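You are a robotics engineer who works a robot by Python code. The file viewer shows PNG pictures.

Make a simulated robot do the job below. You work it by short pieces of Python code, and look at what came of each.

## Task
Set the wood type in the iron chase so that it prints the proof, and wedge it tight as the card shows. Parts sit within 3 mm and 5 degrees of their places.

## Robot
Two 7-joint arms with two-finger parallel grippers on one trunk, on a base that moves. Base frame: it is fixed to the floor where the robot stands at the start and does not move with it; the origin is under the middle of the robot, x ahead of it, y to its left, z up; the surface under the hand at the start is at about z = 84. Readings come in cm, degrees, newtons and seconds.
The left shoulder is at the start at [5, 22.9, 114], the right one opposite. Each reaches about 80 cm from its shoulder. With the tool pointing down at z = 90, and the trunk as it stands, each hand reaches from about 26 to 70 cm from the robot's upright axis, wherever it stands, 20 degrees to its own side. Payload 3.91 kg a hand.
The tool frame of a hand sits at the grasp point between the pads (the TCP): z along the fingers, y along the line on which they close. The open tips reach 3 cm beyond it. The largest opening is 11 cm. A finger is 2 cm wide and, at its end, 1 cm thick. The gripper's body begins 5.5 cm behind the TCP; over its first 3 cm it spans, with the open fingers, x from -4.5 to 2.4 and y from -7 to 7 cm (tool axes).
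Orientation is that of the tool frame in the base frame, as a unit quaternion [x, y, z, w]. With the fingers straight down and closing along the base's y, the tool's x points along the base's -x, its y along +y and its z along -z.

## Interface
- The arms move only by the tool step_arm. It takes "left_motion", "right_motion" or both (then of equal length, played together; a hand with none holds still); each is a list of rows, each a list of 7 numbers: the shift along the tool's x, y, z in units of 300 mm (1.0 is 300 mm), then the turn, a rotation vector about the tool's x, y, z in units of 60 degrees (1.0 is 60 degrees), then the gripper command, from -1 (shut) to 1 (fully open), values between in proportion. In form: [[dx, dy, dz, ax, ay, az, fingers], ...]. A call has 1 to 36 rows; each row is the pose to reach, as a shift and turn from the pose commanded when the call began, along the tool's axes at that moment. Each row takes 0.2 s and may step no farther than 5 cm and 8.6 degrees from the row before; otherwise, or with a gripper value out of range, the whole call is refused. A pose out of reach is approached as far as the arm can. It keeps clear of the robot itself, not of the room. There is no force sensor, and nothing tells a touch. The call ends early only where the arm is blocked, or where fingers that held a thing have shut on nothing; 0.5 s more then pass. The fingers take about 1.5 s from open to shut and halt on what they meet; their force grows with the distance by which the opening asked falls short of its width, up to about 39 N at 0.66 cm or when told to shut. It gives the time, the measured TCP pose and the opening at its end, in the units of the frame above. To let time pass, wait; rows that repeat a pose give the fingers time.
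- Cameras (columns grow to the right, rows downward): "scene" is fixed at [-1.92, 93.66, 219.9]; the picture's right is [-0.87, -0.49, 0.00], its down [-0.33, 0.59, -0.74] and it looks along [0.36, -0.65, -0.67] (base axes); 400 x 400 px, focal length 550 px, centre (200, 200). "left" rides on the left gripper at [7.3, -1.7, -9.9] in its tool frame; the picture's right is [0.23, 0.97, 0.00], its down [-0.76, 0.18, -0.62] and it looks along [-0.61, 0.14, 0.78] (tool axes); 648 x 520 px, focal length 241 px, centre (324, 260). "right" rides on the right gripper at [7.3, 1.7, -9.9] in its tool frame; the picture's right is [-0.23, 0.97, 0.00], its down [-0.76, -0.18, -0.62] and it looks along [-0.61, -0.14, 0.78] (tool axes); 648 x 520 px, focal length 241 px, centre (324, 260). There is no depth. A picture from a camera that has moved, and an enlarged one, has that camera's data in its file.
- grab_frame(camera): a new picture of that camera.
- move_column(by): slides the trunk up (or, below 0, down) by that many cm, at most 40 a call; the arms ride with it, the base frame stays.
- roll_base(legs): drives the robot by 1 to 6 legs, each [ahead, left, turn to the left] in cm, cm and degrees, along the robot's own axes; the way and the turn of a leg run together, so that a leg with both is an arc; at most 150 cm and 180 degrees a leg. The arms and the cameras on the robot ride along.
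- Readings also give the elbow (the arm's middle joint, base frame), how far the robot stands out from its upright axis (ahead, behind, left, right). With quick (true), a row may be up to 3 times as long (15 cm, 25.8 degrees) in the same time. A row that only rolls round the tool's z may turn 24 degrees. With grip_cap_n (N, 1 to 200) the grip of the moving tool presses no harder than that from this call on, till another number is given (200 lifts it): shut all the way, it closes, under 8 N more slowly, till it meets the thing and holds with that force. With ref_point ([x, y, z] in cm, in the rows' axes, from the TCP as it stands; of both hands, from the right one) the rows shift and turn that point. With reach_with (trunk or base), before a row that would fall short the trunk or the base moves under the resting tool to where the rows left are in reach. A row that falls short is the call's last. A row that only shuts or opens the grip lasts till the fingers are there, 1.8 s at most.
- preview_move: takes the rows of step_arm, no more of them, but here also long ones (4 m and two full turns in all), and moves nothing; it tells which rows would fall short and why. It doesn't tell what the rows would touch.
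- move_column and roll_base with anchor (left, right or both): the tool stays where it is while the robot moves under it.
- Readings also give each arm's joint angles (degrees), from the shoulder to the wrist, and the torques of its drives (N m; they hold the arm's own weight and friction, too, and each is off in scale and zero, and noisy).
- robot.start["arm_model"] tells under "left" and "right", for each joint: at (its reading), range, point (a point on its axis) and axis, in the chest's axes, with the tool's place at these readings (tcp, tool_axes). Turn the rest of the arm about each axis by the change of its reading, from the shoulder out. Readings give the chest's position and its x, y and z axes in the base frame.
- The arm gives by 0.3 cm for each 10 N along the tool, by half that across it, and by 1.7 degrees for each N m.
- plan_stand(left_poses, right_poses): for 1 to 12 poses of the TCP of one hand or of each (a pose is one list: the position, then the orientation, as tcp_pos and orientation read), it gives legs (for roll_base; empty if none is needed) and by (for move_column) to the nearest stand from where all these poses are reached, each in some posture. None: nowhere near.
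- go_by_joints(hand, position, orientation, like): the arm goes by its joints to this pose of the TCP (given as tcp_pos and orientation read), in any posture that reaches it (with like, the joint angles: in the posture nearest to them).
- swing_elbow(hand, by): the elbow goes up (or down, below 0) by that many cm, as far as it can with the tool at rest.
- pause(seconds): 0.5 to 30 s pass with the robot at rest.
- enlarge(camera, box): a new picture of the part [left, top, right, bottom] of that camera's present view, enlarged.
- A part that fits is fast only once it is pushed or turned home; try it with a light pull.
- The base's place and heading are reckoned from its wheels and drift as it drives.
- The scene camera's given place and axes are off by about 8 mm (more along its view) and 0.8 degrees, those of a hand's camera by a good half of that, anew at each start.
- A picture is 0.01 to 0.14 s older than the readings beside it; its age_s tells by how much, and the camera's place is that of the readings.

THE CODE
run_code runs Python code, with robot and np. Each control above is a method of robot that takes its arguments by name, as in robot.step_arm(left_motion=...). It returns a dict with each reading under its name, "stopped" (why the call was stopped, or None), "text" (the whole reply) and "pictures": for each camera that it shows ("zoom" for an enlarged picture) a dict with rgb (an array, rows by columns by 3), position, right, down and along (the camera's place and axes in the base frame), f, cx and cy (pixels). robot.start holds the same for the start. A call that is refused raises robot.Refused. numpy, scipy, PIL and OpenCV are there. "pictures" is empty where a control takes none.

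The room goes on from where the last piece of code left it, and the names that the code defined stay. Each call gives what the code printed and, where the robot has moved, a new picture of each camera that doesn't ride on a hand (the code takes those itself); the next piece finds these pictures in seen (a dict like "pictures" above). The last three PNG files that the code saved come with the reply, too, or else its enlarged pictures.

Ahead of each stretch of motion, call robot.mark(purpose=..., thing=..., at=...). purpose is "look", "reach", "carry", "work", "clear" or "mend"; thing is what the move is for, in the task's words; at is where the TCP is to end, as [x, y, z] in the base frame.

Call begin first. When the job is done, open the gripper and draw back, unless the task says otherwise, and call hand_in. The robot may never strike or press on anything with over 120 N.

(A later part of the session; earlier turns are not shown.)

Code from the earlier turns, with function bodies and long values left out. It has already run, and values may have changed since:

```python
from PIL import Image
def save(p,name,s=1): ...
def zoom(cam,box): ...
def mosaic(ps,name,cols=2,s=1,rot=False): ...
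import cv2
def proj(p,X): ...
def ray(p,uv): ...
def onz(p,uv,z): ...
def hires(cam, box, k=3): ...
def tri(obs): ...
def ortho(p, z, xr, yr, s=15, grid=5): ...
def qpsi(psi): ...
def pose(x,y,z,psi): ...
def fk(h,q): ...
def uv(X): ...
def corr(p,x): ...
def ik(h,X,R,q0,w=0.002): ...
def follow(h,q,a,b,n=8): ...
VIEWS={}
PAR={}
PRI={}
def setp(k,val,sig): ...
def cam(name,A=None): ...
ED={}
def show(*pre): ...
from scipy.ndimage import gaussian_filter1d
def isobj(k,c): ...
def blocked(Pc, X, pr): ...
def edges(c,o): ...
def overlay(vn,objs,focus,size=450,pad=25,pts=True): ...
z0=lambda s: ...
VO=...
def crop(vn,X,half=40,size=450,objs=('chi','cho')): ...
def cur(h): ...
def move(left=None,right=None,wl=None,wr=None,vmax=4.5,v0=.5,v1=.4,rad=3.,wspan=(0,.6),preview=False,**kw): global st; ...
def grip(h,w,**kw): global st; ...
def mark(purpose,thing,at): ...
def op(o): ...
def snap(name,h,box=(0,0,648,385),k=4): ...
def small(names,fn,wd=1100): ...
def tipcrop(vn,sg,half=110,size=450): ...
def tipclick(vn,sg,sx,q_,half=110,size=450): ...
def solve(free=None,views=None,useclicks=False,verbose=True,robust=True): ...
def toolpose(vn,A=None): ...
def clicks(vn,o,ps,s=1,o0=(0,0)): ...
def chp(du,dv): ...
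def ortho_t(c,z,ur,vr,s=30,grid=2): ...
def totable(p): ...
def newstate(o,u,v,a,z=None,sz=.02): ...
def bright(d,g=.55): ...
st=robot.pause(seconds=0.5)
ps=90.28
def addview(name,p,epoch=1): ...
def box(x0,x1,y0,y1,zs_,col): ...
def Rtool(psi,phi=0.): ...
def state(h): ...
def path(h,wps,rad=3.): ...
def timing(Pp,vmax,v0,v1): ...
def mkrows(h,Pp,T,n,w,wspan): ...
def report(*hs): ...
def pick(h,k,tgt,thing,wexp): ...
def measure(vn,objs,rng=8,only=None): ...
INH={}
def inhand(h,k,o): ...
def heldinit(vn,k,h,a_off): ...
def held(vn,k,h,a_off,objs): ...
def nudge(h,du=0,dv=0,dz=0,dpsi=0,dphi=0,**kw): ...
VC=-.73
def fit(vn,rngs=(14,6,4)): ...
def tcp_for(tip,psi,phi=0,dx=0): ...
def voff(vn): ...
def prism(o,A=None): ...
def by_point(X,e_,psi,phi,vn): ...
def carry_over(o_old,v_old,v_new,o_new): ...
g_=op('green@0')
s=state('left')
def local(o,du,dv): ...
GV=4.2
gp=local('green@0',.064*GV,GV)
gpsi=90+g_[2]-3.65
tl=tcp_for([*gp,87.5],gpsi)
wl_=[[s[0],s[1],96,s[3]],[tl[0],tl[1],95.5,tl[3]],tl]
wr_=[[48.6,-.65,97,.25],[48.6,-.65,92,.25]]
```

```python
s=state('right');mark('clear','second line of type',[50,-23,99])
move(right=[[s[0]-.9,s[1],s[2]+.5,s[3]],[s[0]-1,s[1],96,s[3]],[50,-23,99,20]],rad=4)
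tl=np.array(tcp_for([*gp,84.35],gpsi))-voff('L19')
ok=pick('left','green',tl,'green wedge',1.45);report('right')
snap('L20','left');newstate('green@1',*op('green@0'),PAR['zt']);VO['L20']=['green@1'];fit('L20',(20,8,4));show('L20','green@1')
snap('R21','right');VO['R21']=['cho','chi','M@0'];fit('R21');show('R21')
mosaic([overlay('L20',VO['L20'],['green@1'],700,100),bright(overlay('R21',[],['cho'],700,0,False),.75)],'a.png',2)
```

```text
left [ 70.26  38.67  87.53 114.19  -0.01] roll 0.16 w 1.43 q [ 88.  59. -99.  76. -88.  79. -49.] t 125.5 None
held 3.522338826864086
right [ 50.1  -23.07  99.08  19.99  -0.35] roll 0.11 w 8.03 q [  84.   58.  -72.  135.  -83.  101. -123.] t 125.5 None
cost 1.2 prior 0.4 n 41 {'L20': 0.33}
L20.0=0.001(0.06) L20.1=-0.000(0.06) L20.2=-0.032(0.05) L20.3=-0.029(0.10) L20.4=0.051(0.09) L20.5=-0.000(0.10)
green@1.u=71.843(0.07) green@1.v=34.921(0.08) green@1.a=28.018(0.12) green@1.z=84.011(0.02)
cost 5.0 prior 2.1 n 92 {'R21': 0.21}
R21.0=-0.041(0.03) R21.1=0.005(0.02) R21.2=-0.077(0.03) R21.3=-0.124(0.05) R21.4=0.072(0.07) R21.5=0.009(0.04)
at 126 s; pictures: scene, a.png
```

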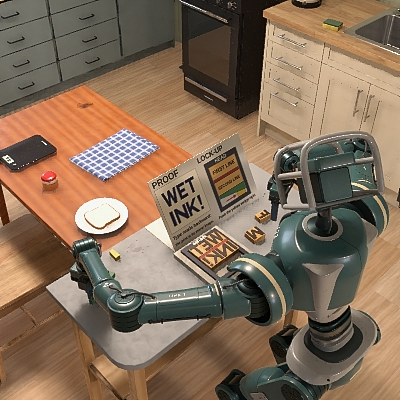

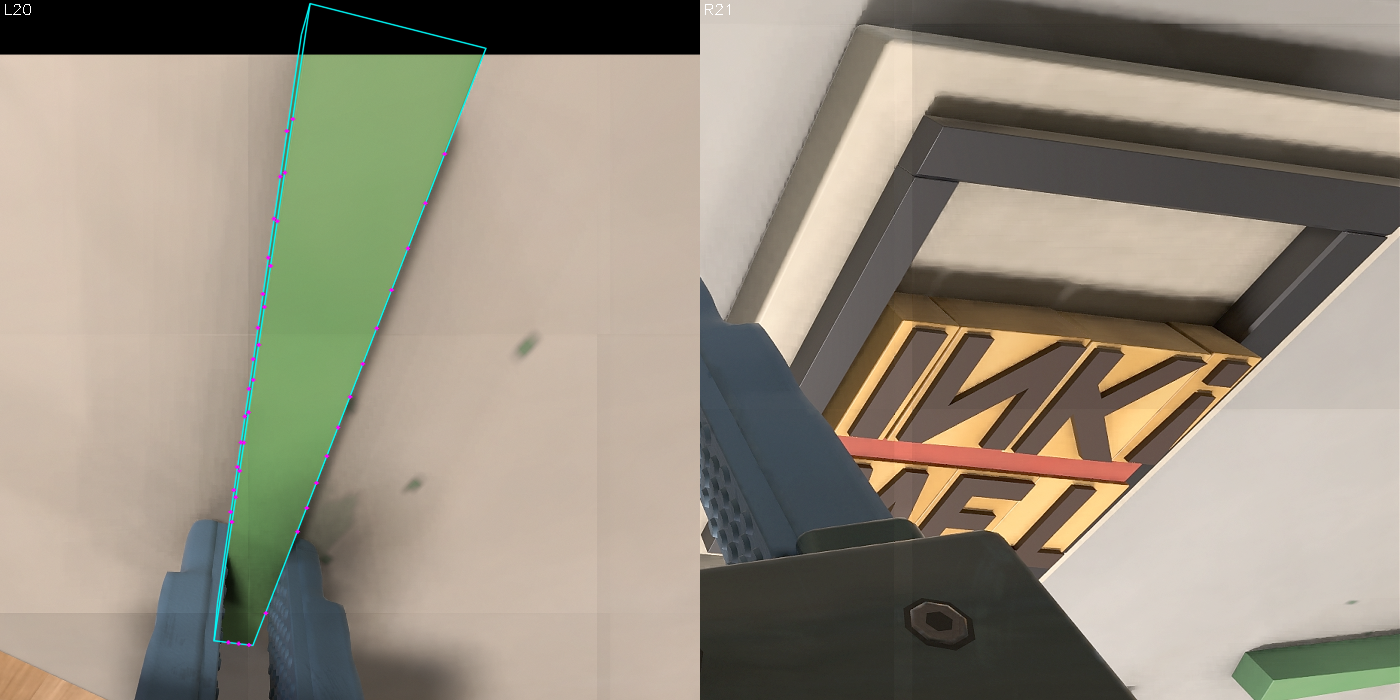

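```python
s=state('left');mark('carry','green wedge',[50.2,3.5,89.7])
move(left=[s+[0,0,2.5,0,0]],vmax=1,v0=.3,v1=.6)
def track(vn,k,v_old,o_old,objs,rngs=(12,6,4),h='left'):
    snap(vn,h);VO[vn]=list(objs)
    if objs: fit(vn)
    o=f'{k}@{vn}';X=carry_over(o_old,v_old,vn,o);PRI[o+'.t']=(PAR[o+'.t'],1.);PRI[o+'.a']=(PAR[o+'.a'],1.);VO[vn].append(o);fit(vn,rngs)
    dv=np.abs(prism(o)-X).max();print('edge pts',len(ED[vn,o]),'moved in hand',dv.round(2));show(o);return o,dv
o,dv=track('L21','green','L20','green@1',[])
ims=[overlay('L21',[o],[o],600,50)]
if dv<.25 and len(ED['L21',o])>25:
    p,R=toolpose('L21');INH['green']=R.T@(np.r_[op(o)[:2],PAR[o+'.z']]-p);aoff=PAR[o+'.a']-state('left')[3];print(INH['green'],aoff)
    gps=1.2-aoff;c_=Rtool(gps)@INH['green'];tl=[50.22,VC-c_[1]+.03,88.9-c_[2],gps];print(tl)
    move(left=[[s[0],s[1],94.5,s[3]],[tl[0],tl[1],95,gps],tl],rad=3,vmax=3.5);report('left')
    o,dv=track('L22','green','L21',o,['cho','chi']);show('L22');print(prism(o)[4:])
    ims.append(bright(overlay('L22',[o,'chi'],[o],600,50),.75))
    VIEWS['R21']['rgb']=hires('right',[0,0,648,385],4)['rgb'];ims.append(bright(overlay('R21',[o,'chi'],[o],600,50,False),.75))
mosaic(ims,'a.png',3)
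```

```text
cost 2.2 prior 0.9 n 41 {'L21': 0.38}
edge pts 41 moved in hand 0.08
green@L21.u=71.803(0.04) green@L21.v=34.765(0.04) green@L21.z=86.602(0.04) green@L21.a=27.879(0.12) green@L21.t=0.747(0.34)
[4.269 0.034 3.261] -86.3054910008318
[50.22, np.float64(3.563888241300549), np.float64(92.16121455120806), np.float64(87.5054910008318)]
left [50.01  3.8  92.69 87.34  0.28] roll 0.2 w 1.43 q [ 93.  30. -96. 126. -91.  84.   3.] t 130.4 None
cost 0.1 prior 2.5 n 23 {'L22': 0.1}
cost 2.2 prior 2.7 n 67 {'L22': 0.16}
edge pts 44 moved in hand 0.06
green@L22.u=50.013(0.03) green@L22.v=-0.502(0.04) green@L22.z=89.208(0.04) green@L22.a=1.139(0.11) green@L22.t=-0.227(0.33)
L22.0=0.098(0.04) L22.1=-0.027(0.04) L22.2=0.059(0.04) L22.3=-0.041(0.08) L22.4=-0.100(0.07) L22.5=0.006(0.07)
[[50.876  5.856 89.183]
 [51.128 -6.821 89.233]
 [48.339 -6.876 89.233]
 [49.708  5.833 89.183]]
at 130 s; pictures: scene, a.png
```

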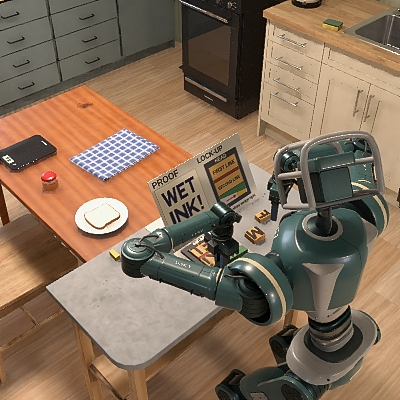

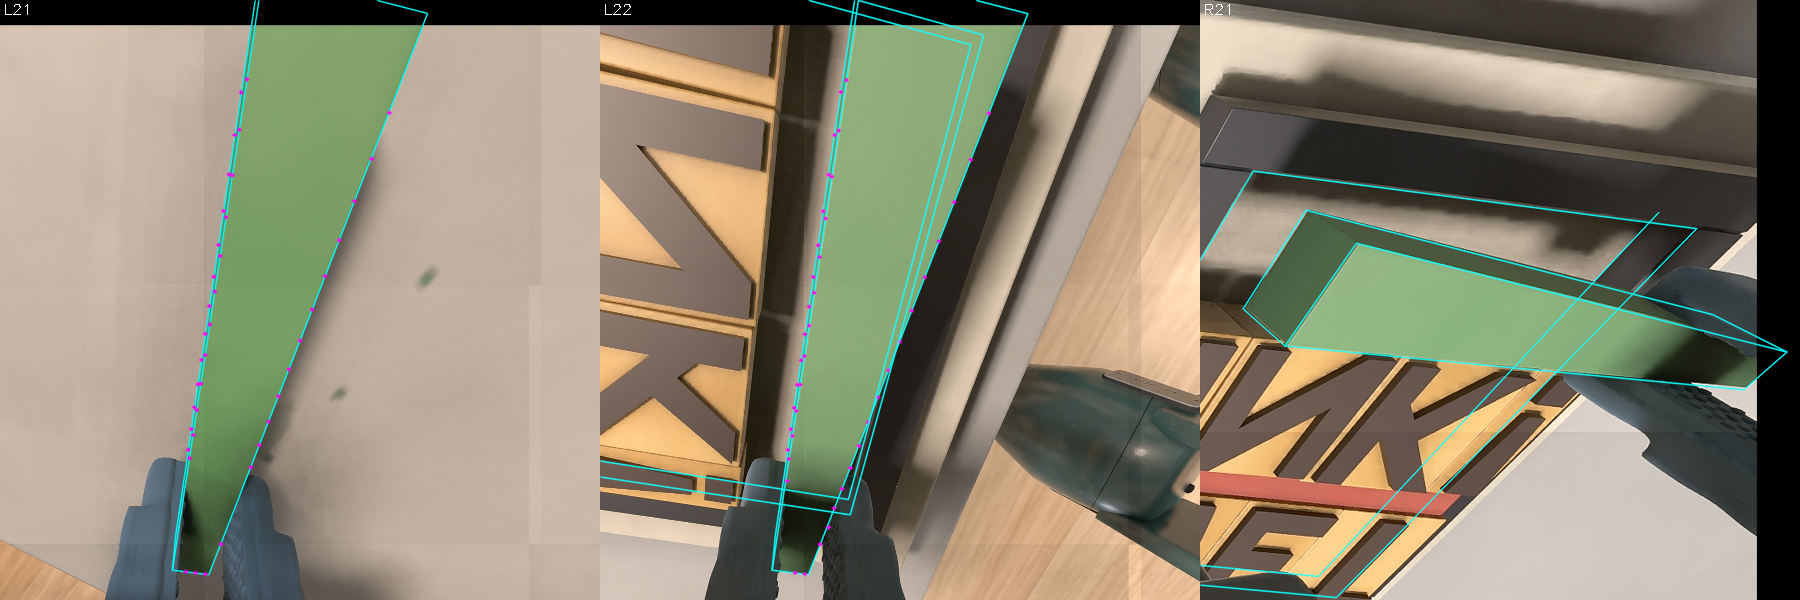

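```python
s=state('left');move(left=[s+[0,-.22,-.6,0,-.25],s+[0,-.22,-1.6,0,-.25]],vmax=.7,v0=.3,v1=.2,rad=.2)
o,dv=track('L23','green','L22',o,['cho','chi']);X=prism(o)[4:];print(X)
ev=-.735-(X[:,1].max()+X[:,1].min())/2;eu=50.03-PAR[o+'.u'];print(eu,ev)
if abs(ev)<.25 and dv<.15:
    s=state('left');dz=86.2-PAR[o+'.z']
    move(left=[s+[eu,ev,-.15,0,0],s+[eu,ev,dz-.03,0,0]],vmax=.45,v0=.15,v1=.15,rad=.1);report('left')
    o,dv=track('L24','green','L23',o,['cho','chi']);print(prism(o)[4:])
VIEWS['R21']['rgb']=hires('right',[0,0,648,385],4)['rgb']
mosaic([bright(overlay(o.split('@')[1],[o],[o],600,50,False),.75),bright(overlay('R21',[o],[o],600,50,False),.75)],'a.png',2)
```

```text
cost 0.2 prior 3.3 n 22 {'L23': 0.16}
cost 2.7 prior 3.5 n 63 {'L23': 0.29}
edge pts 41 moved in hand 0.04
green@L23.u=50.120(0.02) green@L23.v=-0.773(0.04) green@L23.z=87.498(0.03) green@L23.a=1.231(0.11) green@L23.t=-0.100(0.32)
[[50.972  5.586 87.487]
 [51.245 -7.091 87.509]
 [48.456 -7.151 87.509]
 [49.805  5.561 87.487]]
-0.08964811946835027 0.04708895266743818
left [50.02  3.48 89.48 87.34 -0.03] roll -0.16 w 1.43 q [  90.   29. -100.  126.  -96.   82.    4.] t 132.5 None
cost 0.2 prior 3.4 n 21 {'L24': 0.07}
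cost 2.2 prior 3.6 n 64 {'L24': 0.17}
edge pts 43 moved in hand 0.01
green@L24.u=49.993(0.01) green@L24.v=-0.787(0.04) green@L24.z=86.246(0.03) green@L24.a=1.202(0.11) green@L24.t=-0.013(0.34)
[[50.849  5.572 86.244]
 [51.115 -7.105 86.247]
 [48.327 -7.163 86.247]
 [49.682  5.548 86.244]]
at 132 s; pictures: scene, a.png
```

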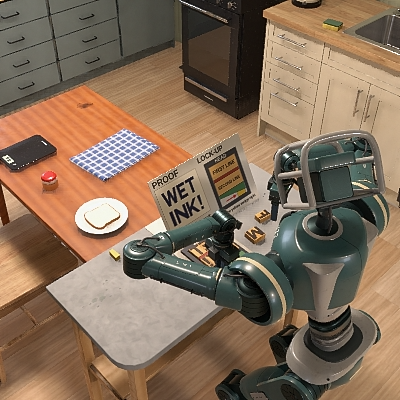

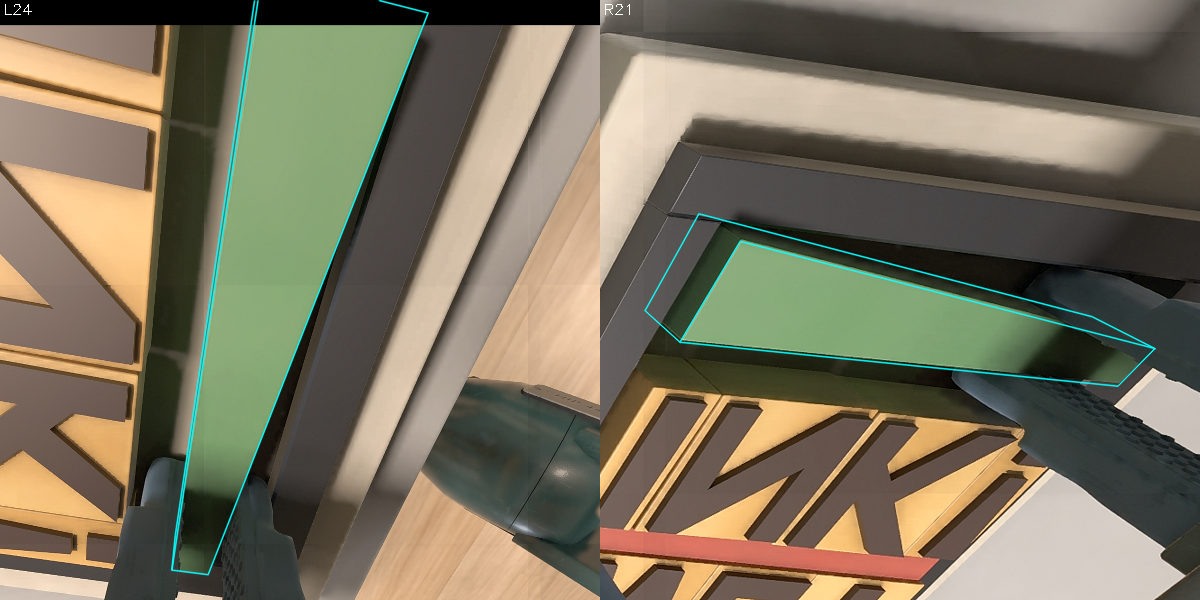

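```python
c1=cam('L1');BLc=np.array([67.88,7.33,84.15]);BRc=np.array([67.93,-34.55,84.15]);TLc=np.array([80.81,7.376,107.])
ex=(BRc-BLc)/np.linalg.norm(BRc-BLc);ey=(TLc-BLc)/np.linalg.norm(TLc-BLc);sc=50
xx,yy=np.meshgrid(22+(np.arange(950)+.5)/sc,24-(np.arange(1150)+.5)/sc)
uv_=(proj(c1,BLc+xx[...,None]*ex+yy[...,None]*ey)-.5).astype(np.float32)
Image.fromarray(cv2.remap(c1['rgb'],uv_[...,0],uv_[...,1],cv2.INTER_CUBIC)).save('a.png')
Image.fromarray(np.vstack([bright(ortho_t(cam('R20'),z,(46,54),(-9,8),70,1),.6)['rgb'] for z in(87.25,86.2)])).save('b.png')
```

```text
at 132 s; pictures: a.png, b.png
```

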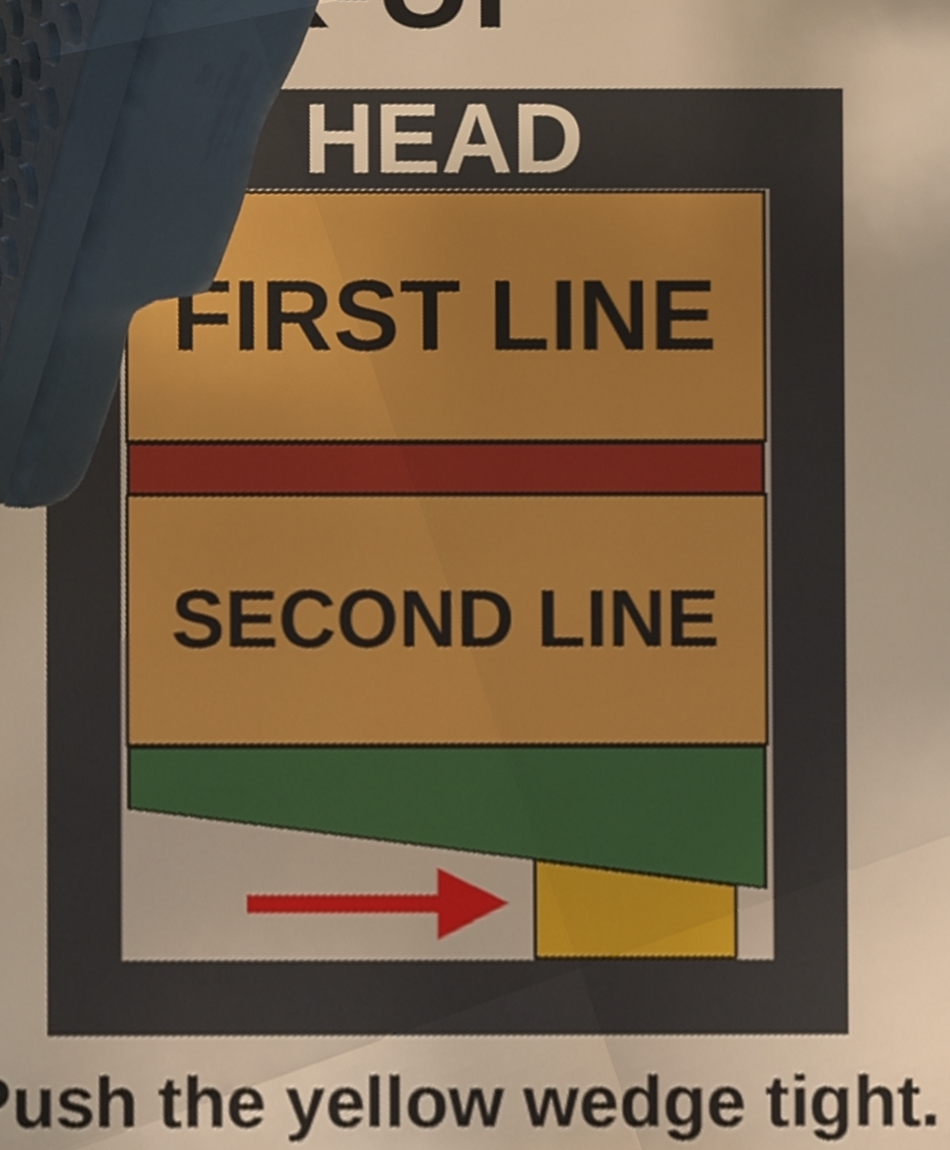

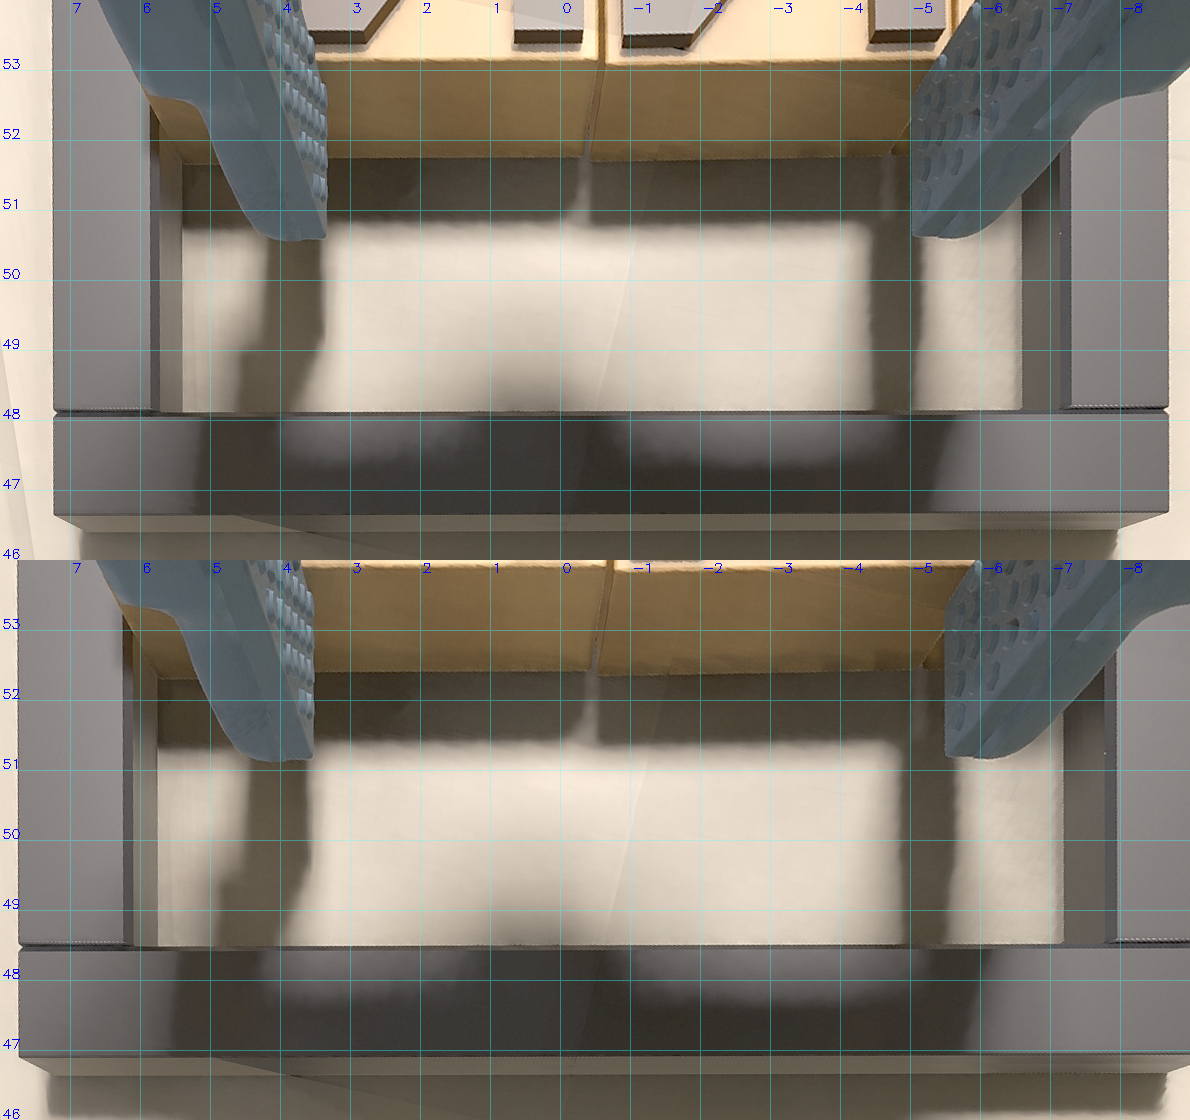

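```python
mark('clear','green wedge',[50.1,3.5,95]);grip('left',1.95);report('left');s=state('left');y_=op('yellow@0')
yp=local('yellow@0',.05,0);tl=tcp_for([*yp,87.5],y_[2])
mark('reach','yellow wedge',tl);move(left=[[s[0]+.05,s[1],96,s[3]],[63,21,96,tl[3]],[tl[0],tl[1],95,tl[3]],tl],wl=6,wspan=(.4,.7),rad=4,v0=.2);report('left')
snap('L25','left');VO['L25']=z0('yellow');fit('L25');solve(free=lambda k:k.startswith(('yellow','L25','L12')),views=['L25','L12','L0','L1']);show('L25','yellow')
VIEWS['R21']['rgb']=hires('right',[0,0,648,385],4)['rgb'];newstate('green@2',50,-.79,1.2);VO['R21']=['cho','chi','M@0','green@2'];fit('R21');show('green@2')
mosaic([overlay('L25',VO['L25'],['yellow@0'],600,150),bright(overlay('R21',['green@2'],['cho'],600,0,False),.75)],'a.png',2)
```

```text
left [50.15  3.44 89.47 87.34 -0.03] roll -0.16 w 1.89 q [  90.   29. -100.  126.  -96.   82.    4.] t 133.4 None
left [80.45 23.63 90.3  94.05  0.2 ] roll 0.3 w 6.12 q [ 88.  28. -94.  50. -88.  85. -65.] t 137.1 None
cost 2.1 prior 3.4 n 40 {'L25': 0.26}
cost 62.4 prior 2.3 n 1193 {'L0': 0.19, 'L1': 0.22, 'L12': 0.16, 'L25': 0.22}
L25.0=0.042(0.03) L25.1=-0.088(0.03) L25.2=-0.007(0.04) L25.3=-0.083(0.09) L25.4=-0.029(0.09) L25.5=-0.006(0.10)
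yellow@0.u=80.456(0.01) yellow@0.v=23.460(0.01) yellow@0.a=93.669(0.24) yellow.w=3.974(0.01) yellow.l=1.666(0.01) yellow.h=1.848(0.02)
cost 2.8 prior 2.0 n 122 {'R21': 0.13}
green@2.u=49.950(0.02) green@2.v=-0.728(0.02) green@2.a=1.337(0.11)
at 137 s; pictures: scene, a.png
```

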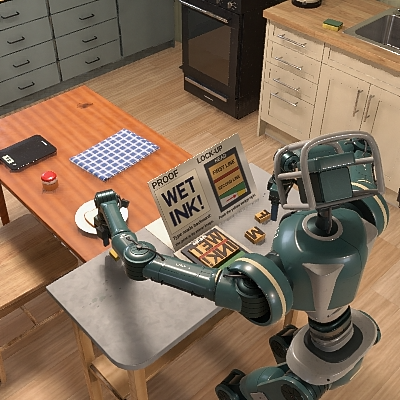

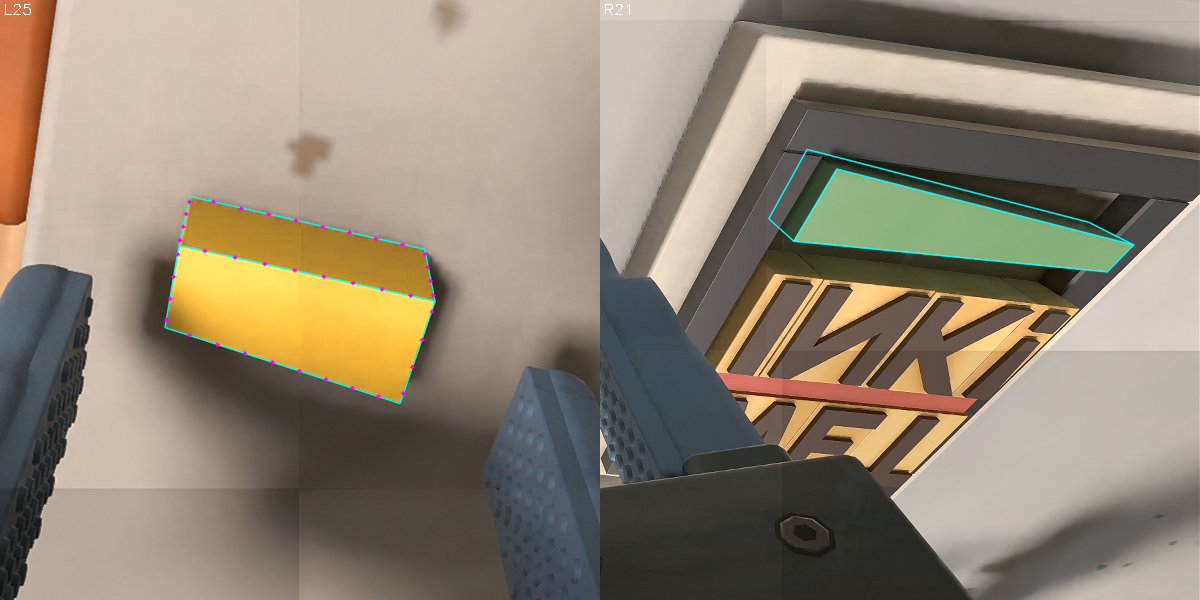

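```python
y_=op('yellow@0');yp=local('yellow@0',-.45,0);tl=np.array(tcp_for([*yp,84.35],y_[2]))-voff('L25')
if pick('left','yellow',tl,'yellow wedge',3.9):
    inhand('left','yellow','yellow@0');s=state('left');c_=Rtool(.24)@INH['yellow'];tl=[47.4-c_[0],2.0,88.4-c_[2],.24]
    wl_=[[s[0],s[1],94.5,s[3]],[63,19,95,55],[tl[0],tl[1],95,tl[3]],tl]
    move(left=wl_,rad=4,preview=True)
    mark('carry','yellow wedge',[49.3,2,89.6]);move(left=wl_,rad=4);report('left')
    o=held('L26','yellow','left',0,['cho','chi']);VO['L26'].append('green@2');fit('L26');show('L26',o,'green@2');print(toolpose('L26')[0])
    VIEWS['R21']['rgb']=hires('right',[0,0,648,385],4)['rgb']
    mosaic([bright(overlay('L26',VO['L26'],[o],700,300),.75),bright(overlay('R21',[o],['cho'],700,0,False),.75)],'a.png',2)
```

```text
left [80.21 22.96 87.45 93.48 -0.18] roll -0.14 w 3.9 q [ 85.  28. -95.  50. -89.  82. -64.] t 138.9 None
held 3.4423388268640878
in hand [-0.471  0.05   3.445]
18 rows: every row is in reach
left [47.06  1.94 91.75  0.09  0.06] roll -0.36 w 3.9 q [ 92.  26. -96. 130. -92.  84. -76.] t 142.9 None
cost 5.4 prior 0.6 n 68 {'L26': 0.16}
L26.0=0.000(0.05) L26.1=0.028(0.04) L26.2=0.037(0.03) L26.3=0.022(0.09) L26.4=-0.038(0.09) L26.5=0.039(0.08)
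yellow@L26.u=47.524(0.06) yellow@L26.v=1.989(0.02) yellow@L26.z=88.252(0.04) yellow@L26.a=0.063(0.21)
green@2.u=49.903(0.06) green@2.v=-0.751(0.01) green@2.a=1.141(0.18)
[47.059  1.967 91.787]
at 143 s; pictures: scene, a.png
```

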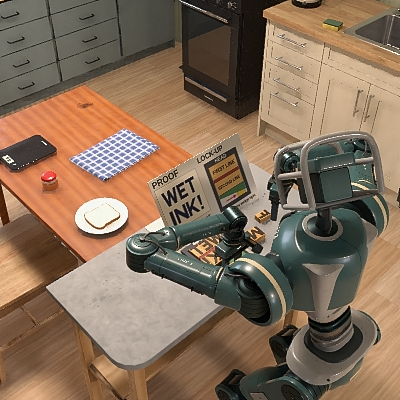

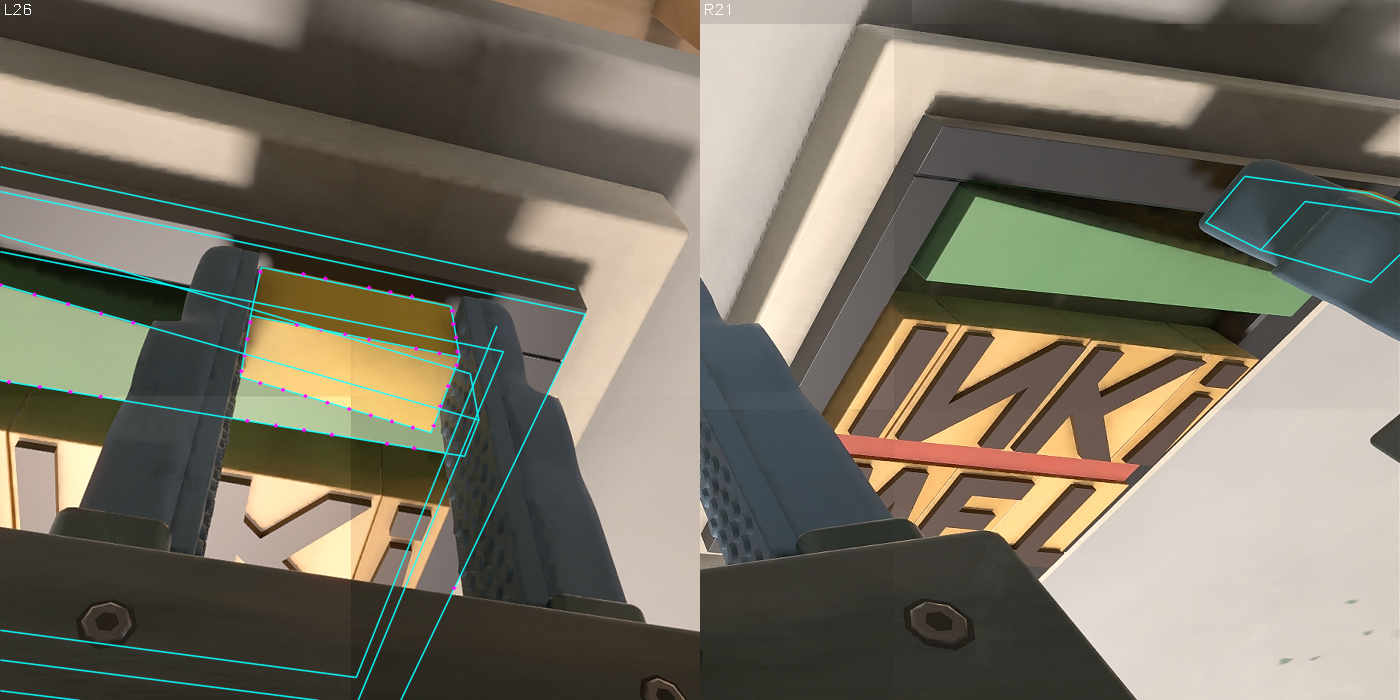

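```python
s=state('left');mark('work','green wedge',[49.45,2.15,91])
move(left=[s+[.2,.2,-.75,.1,0],s+[2.42,.2,-.75,.1,0]],vmax=.6,v0=.3,v1=.15,rad=.25);report('left')
o=held('L27','yellow','left',0,['cho','chi']);newstate('green@3',51.38,-.75,.24);VO['L27'].append('green@3');fit('L27');show('L27',o,'green@3');print(toolpose('L27')[0])
VIEWS['R21']['rgb']=hires('right',[0,0,648,385],4)['rgb']
mosaic([bright(overlay('L27',VO['L27'],[o],700,300),.75),bright(overlay('R21',[o,'green@3'],['cho'],700,0,False),.75)],'a.png',2)
```

```text
left [49.6   2.34 91.15  0.09 -0.23] roll 0.04 w 3.9 q [ 91.  27. -97. 126. -93.  84. -81.] t 144.4 None
cost 2.9 prior 2.4 n 69 {'L27': 0.22}
L27.0=-0.006(0.02) L27.1=0.061(0.03) L27.2=0.075(0.02) L27.3=0.030(0.09) L27.4=-0.078(0.08) L27.5=-0.006(0.08)
yellow@L27.u=49.975(0.05) yellow@L27.v=2.311(0.03) yellow@L27.z=87.646(0.07) yellow@L27.a=0.062(0.22)
green@3.u=51.413(0.01) green@3.v=-0.802(0.01) green@3.a=0.257(0.16)
[49.591  2.401 91.225]
at 144 s; pictures: scene, a.png
```

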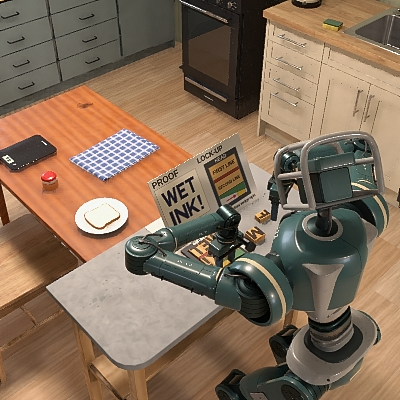

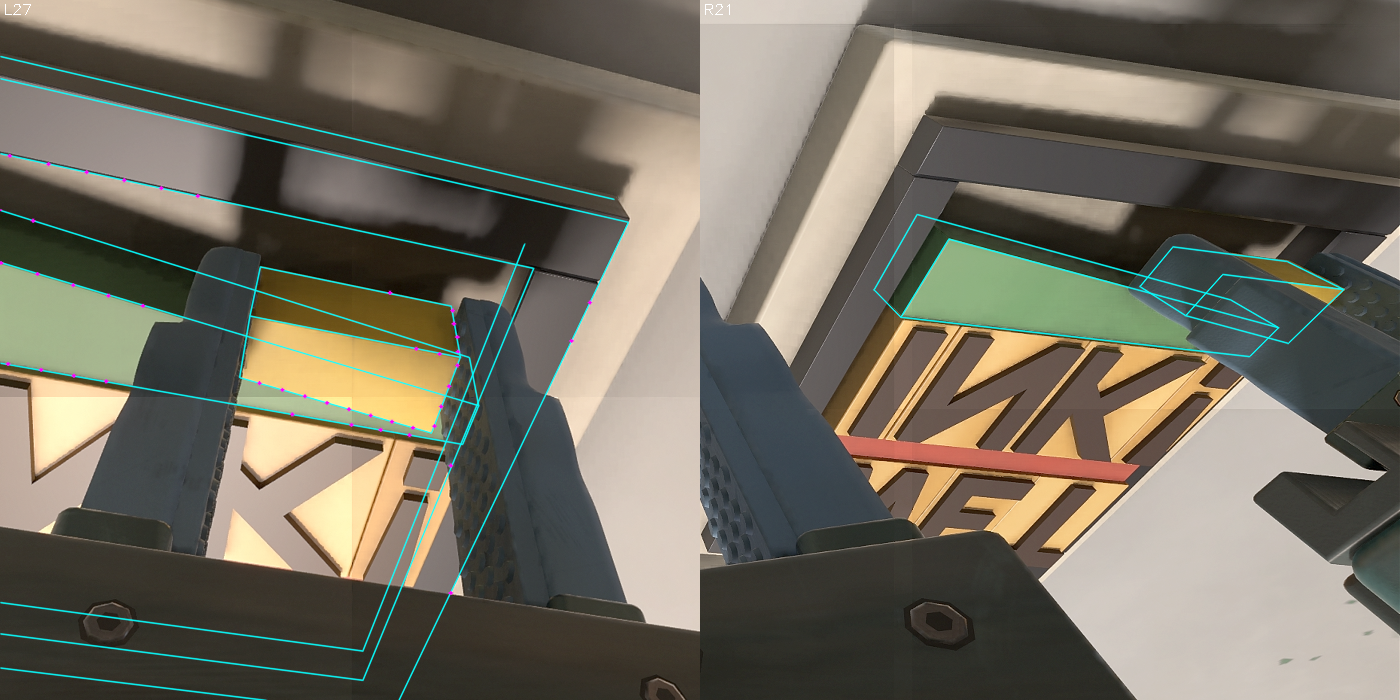

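```python
s=state('left');mark('carry','yellow wedge',[49.27,2.2,89.65])
move(left=[s+[-.3,-.1,0,0,.1],s+[-.3,-.1,-1.47,0,.1]],vmax=.45,v0=.2,v1=.15,rad=.08);report('left')
o=held('L28','yellow','left',0,['cho','chi']);VO['L28'].append('green@3');fit('L28');show('L28',o,'green@3');print(toolpose('L28')[0],st['left_joint torques'])
VIEWS['R21']['rgb']=hires('right',[0,0,648,385],4)['rgb']
mosaic([bright(overlay('L28',VO['L28'],[o],700,300,False),.75),bright(overlay('R21',[o,'green@3'],['cho'],700,0,False),.75)],'a.png',2)
```

```text
left [49.23  2.36 89.59  0.09 -0.34] roll 0.05 w 3.9 q [ 89.  27. -99. 126. -96.  83. -80.] t 145.8 None
cost 2.6 prior 1.8 n 53 {'L28': 0.21}
L28.0=0.006(0.02) L28.1=0.092(0.03) L28.2=-0.019(0.02) L28.3=0.074(0.09) L28.4=-0.020(0.09) L28.5=0.045(0.09)
yellow@L28.u=49.687(0.06) yellow@L28.v=2.340(0.04) yellow@L28.z=86.121(0.09) yellow@L28.a=0.084(0.25)
green@3.u=51.432(0.01) green@3.v=-0.816(0.01) green@3.a=0.138(0.16)
[49.239  2.453 89.571] [13.98, 0.24, 3.67, 0.79, -0.02, -0.12, -0.07]
at 146 s; pictures: scene, a.png
```

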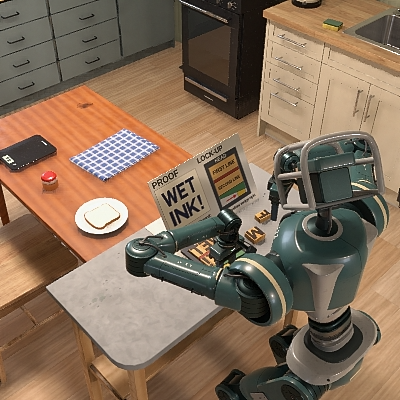

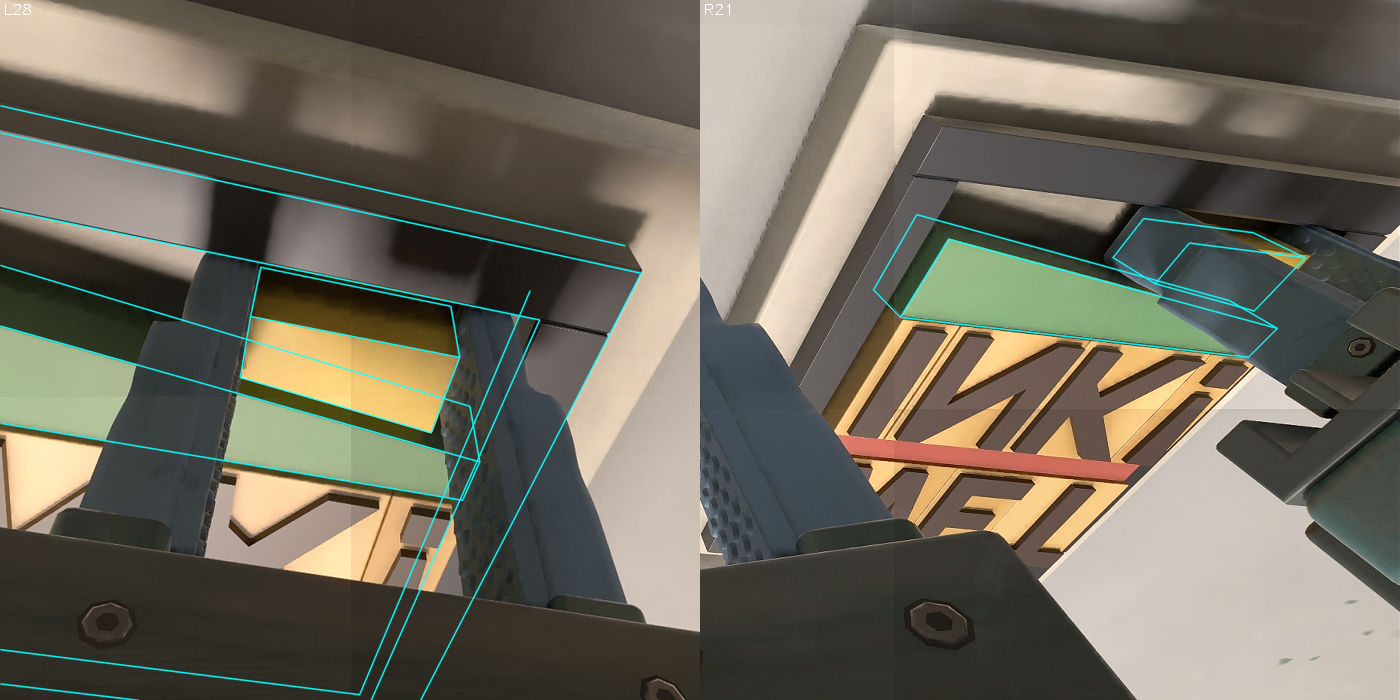

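```python
mark('clear','yellow wedge',[49.2,2.4,92.5]);grip('left',4.4);report('left');s=state('left')
wl_=[[s[0],s[1],93,s[3]],[47.6,6.0,93,ps],[47.6,6.0,90.65,ps]]
move(left=wl_,rad=1,preview=True)
mark('reach','yellow wedge',wl_[-1]);move(left=wl_,rad=1,wl=2.5,wspan=(.35,.8),v0=.2);report('left')
snap('L29','left');newstate('yellow@2',49.69,2.34,.1);VO['L29']=['cho','chi','green@3','yellow@2'];fit('L29');show('L29','yellow@2','green@3');print(toolpose('L29')[0],st['left_joint torques'])
mosaic([bright(overlay('L29',VO['L29'],['green@3'],700,150,False),.75)],'a.png',1)
```

```text
left [49.08  2.21 89.57  0.09  0.15] roll 0.21 w 4.38 q [ 89.  26. -99. 126. -96.  83. -80.] t 146.8 None
17 rows: every row is in reach
left [47.84  5.82 90.79 90.45 -0.07] roll 0.09 w 2.61 q [ 90.  35. -98. 133. -95.  84.   9.] t 150.6 None
cost 3.3 prior 2.8 n 73 {'L29': 0.19}
L29.0=0.107(0.02) L29.1=-0.053(0.03) L29.2=0.026(0.02) L29.3=-0.018(0.09) L29.4=-0.104(0.07) L29.5=-0.053(0.07)
yellow@2.u=49.647(0.01) yellow@2.v=2.354(0.02) yellow@2.a=0.081(0.22)
green@3.u=51.529(0.01) green@3.v=-0.810(0.02) green@3.a=0.149(0.14)
[47.952  5.769 90.816] [14.52, -0.58, 3.79, 0.22, -0.07, -0.05, -0.13]
at 151 s; pictures: scene, a.png
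```

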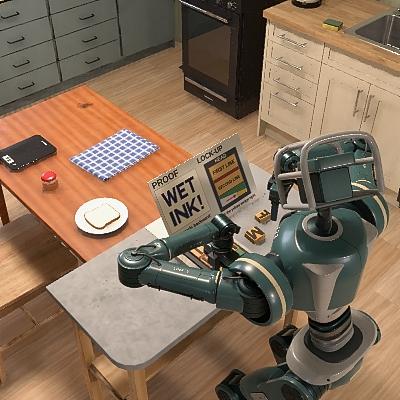

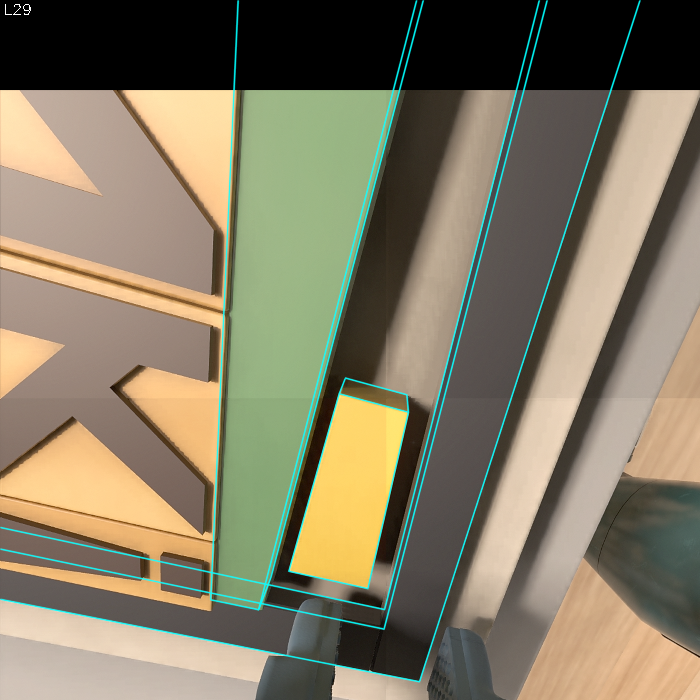

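```python
vo=voff('L29');mark('work','yellow wedge',[47.25,-2.3,89.7])
move(left=[np.array(w_)-vo for w_ in([47.6,5.65,90.52,ps,0],[47.55,4.2,90.52,ps,0],[47.45,2.8,89.7,ps,0],[47.25,-1.1,89.7,ps,0])],vmax=.7,v0=.2,v1=.2,rad=.3);report('left')
def wedge_look(n,vguess):
    vn=f'L{n}';snap(vn,'left');o=f'yellow@{n}';newstate(o,48.97,vguess,.2);VO[vn]=['cho','chi',o];fit(vn,(20,10,4));show(vn,o);print('tool',toolpose(vn)[0],'tau',st['left_joint torques'])
    VIEWS['R21']['rgb']=hires('right',[0,0,648,385],4)['rgb']
    mosaic([bright(ortho_t(cam(vn),88.05,(45,55),(-8,2),70,1),.8),bright(ortho_t(cam('R21'),88.05,(45,55),(-10,0),70,1),.8)],'a.png',2)
wedge_look(30,-4.1);TAU0=np.array(st['left_joint torques']);RIMG0=VIEWS['R21']['rgb'].copy()
```

```text
left [46.89 -0.86 89.52 90.29  0.14] roll -0.18 w 2.61 q [ 89.  20. -98. 126. -96.  84.  17.] t 153.3 None
cost 1.6 prior 1.8 n 18 {'L30': 0.25}
L30.0=0.032(0.03) L30.1=-0.081(0.04) L30.2=0.001(0.03) L30.3=-0.059(0.09) L30.4=-0.059(0.08) L30.5=-0.083(0.09)
yellow@30.u=48.982(0.02) yellow@30.v=-3.916(0.03) yellow@30.a=0.223(0.58)
tool [46.925 -0.945 89.521] tau [14.82, -0.86, 3.99, 0.26, -0.06, -0.07, -0.13]
at 153 s; pictures: scene, a.png
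```

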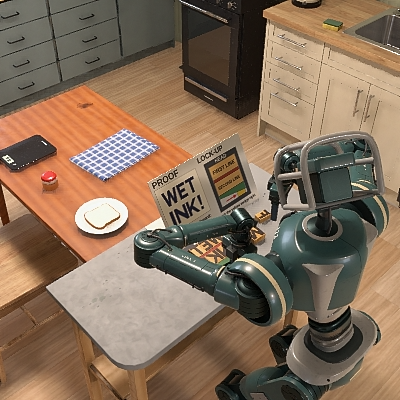

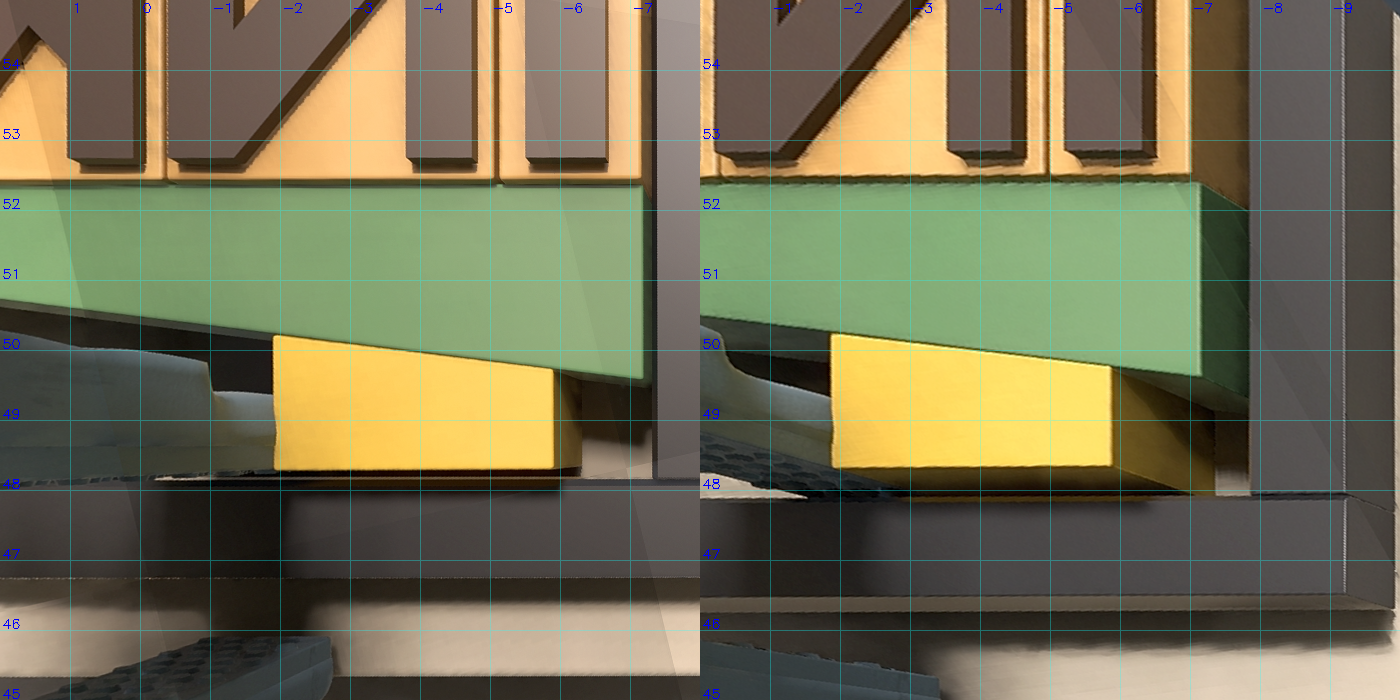

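```python
def force(h,tau0):
    q=np.array(st[h+'_joint angles']);p,R,_=fk(h,q);tip=lambda p,R:p+R@[1,-1.8,2.3]
    J=np.array([(tip(*fk(h,q+np.eye(7)[i]*.1)[:2])-tip(p,R))/100/np.radians(.1) for i in range(7)])
    return np.linalg.lstsq(J,np.array(st[h+'_joint torques'])-tau0,rcond=None)[0].round(1)
def ypos():
    im_=ortho(cam('R21'),88.05,(48.6,49.4),(-8,0),100,0).astype(float).mean(0);g=gaussian_filter1d(im_[:,1],1.5,order=1)
    i=np.argmin(g[500:])+500;return round(-(i+.5)/100,3)
print('thin end',ypos())
nudge('left',.25,-1.0,.05,vmax=.25);report('left');wedge_look(31,-4.8);print('force',force('left',TAU0),'thin end',ypos())
```

```text
thin end -5.875
left [47.15 -1.81 89.56 90.29  0.14] roll -0.18 w 2.61 q [ 89.  18. -98. 124. -96.  84.  17.] t 154.6 None
cost 2.6 prior 1.6 n 24 {'L31': 0.13}
L31.0=0.069(0.05) L31.1=-0.020(0.06) L31.2=0.045(0.04) L31.3=0.009(0.09) L31.4=-0.094(0.09) L31.5=-0.054(0.09)
yellow@31.u=48.959(0.05) yellow@31.v=-4.818(0.06) yellow@31.a=0.067(0.31)
tool [47.221 -1.829 89.605] tau [15.0, -0.33, 4.22, 0.59, 0.01, -0.02, 0.0]
force [-0.4  1.4  1.7] thin end -6.755
at 155 s; pictures: scene, a.png
```

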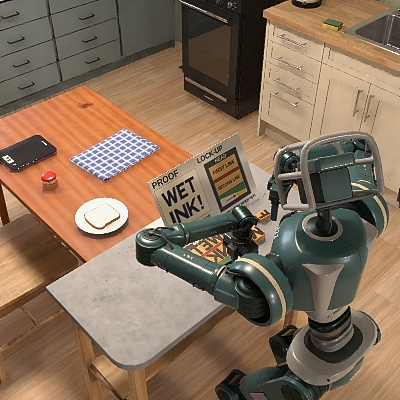

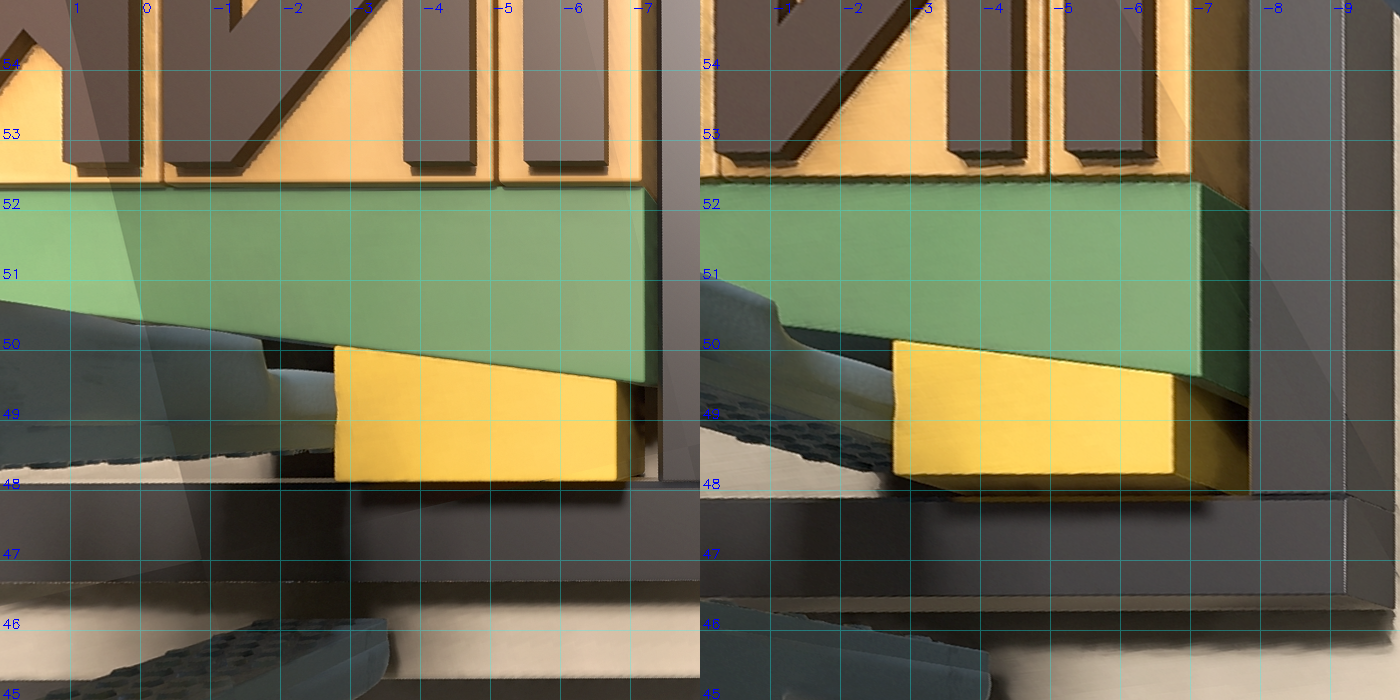

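```python
nudge('left',0,-.4,0,vmax=.15);report('left');wedge_look(32,-5.0);print('force',force('left',TAU0),'thin end',ypos())
```

```text
left [47.29 -2.24 89.66 90.45 -0.2 ] roll 0.28 w 2.61 q [ 88.  17. -98. 123. -95.  84.  17.] t 155.5 None
cost 1.6 prior 0.6 n 20 {'L32': 0.1}
L32.0=0.020(0.05) L32.1=-0.030(0.05) L32.2=-0.038(0.04) L32.3=-0.048(0.09) L32.4=-0.008(0.09) L32.5=-0.030(0.09)
yellow@32.u=48.959(0.05) yellow@32.v=-5.128(0.06) yellow@32.a=0.119(0.32)
tool [47.309 -2.269 89.622] tau [16.62, -0.89, 4.46, 0.49, -0.08, -0.18, -0.02]
force [0.  1.1 4.5] thin end -7.165
at 155 s; pictures: scene, a.png
```

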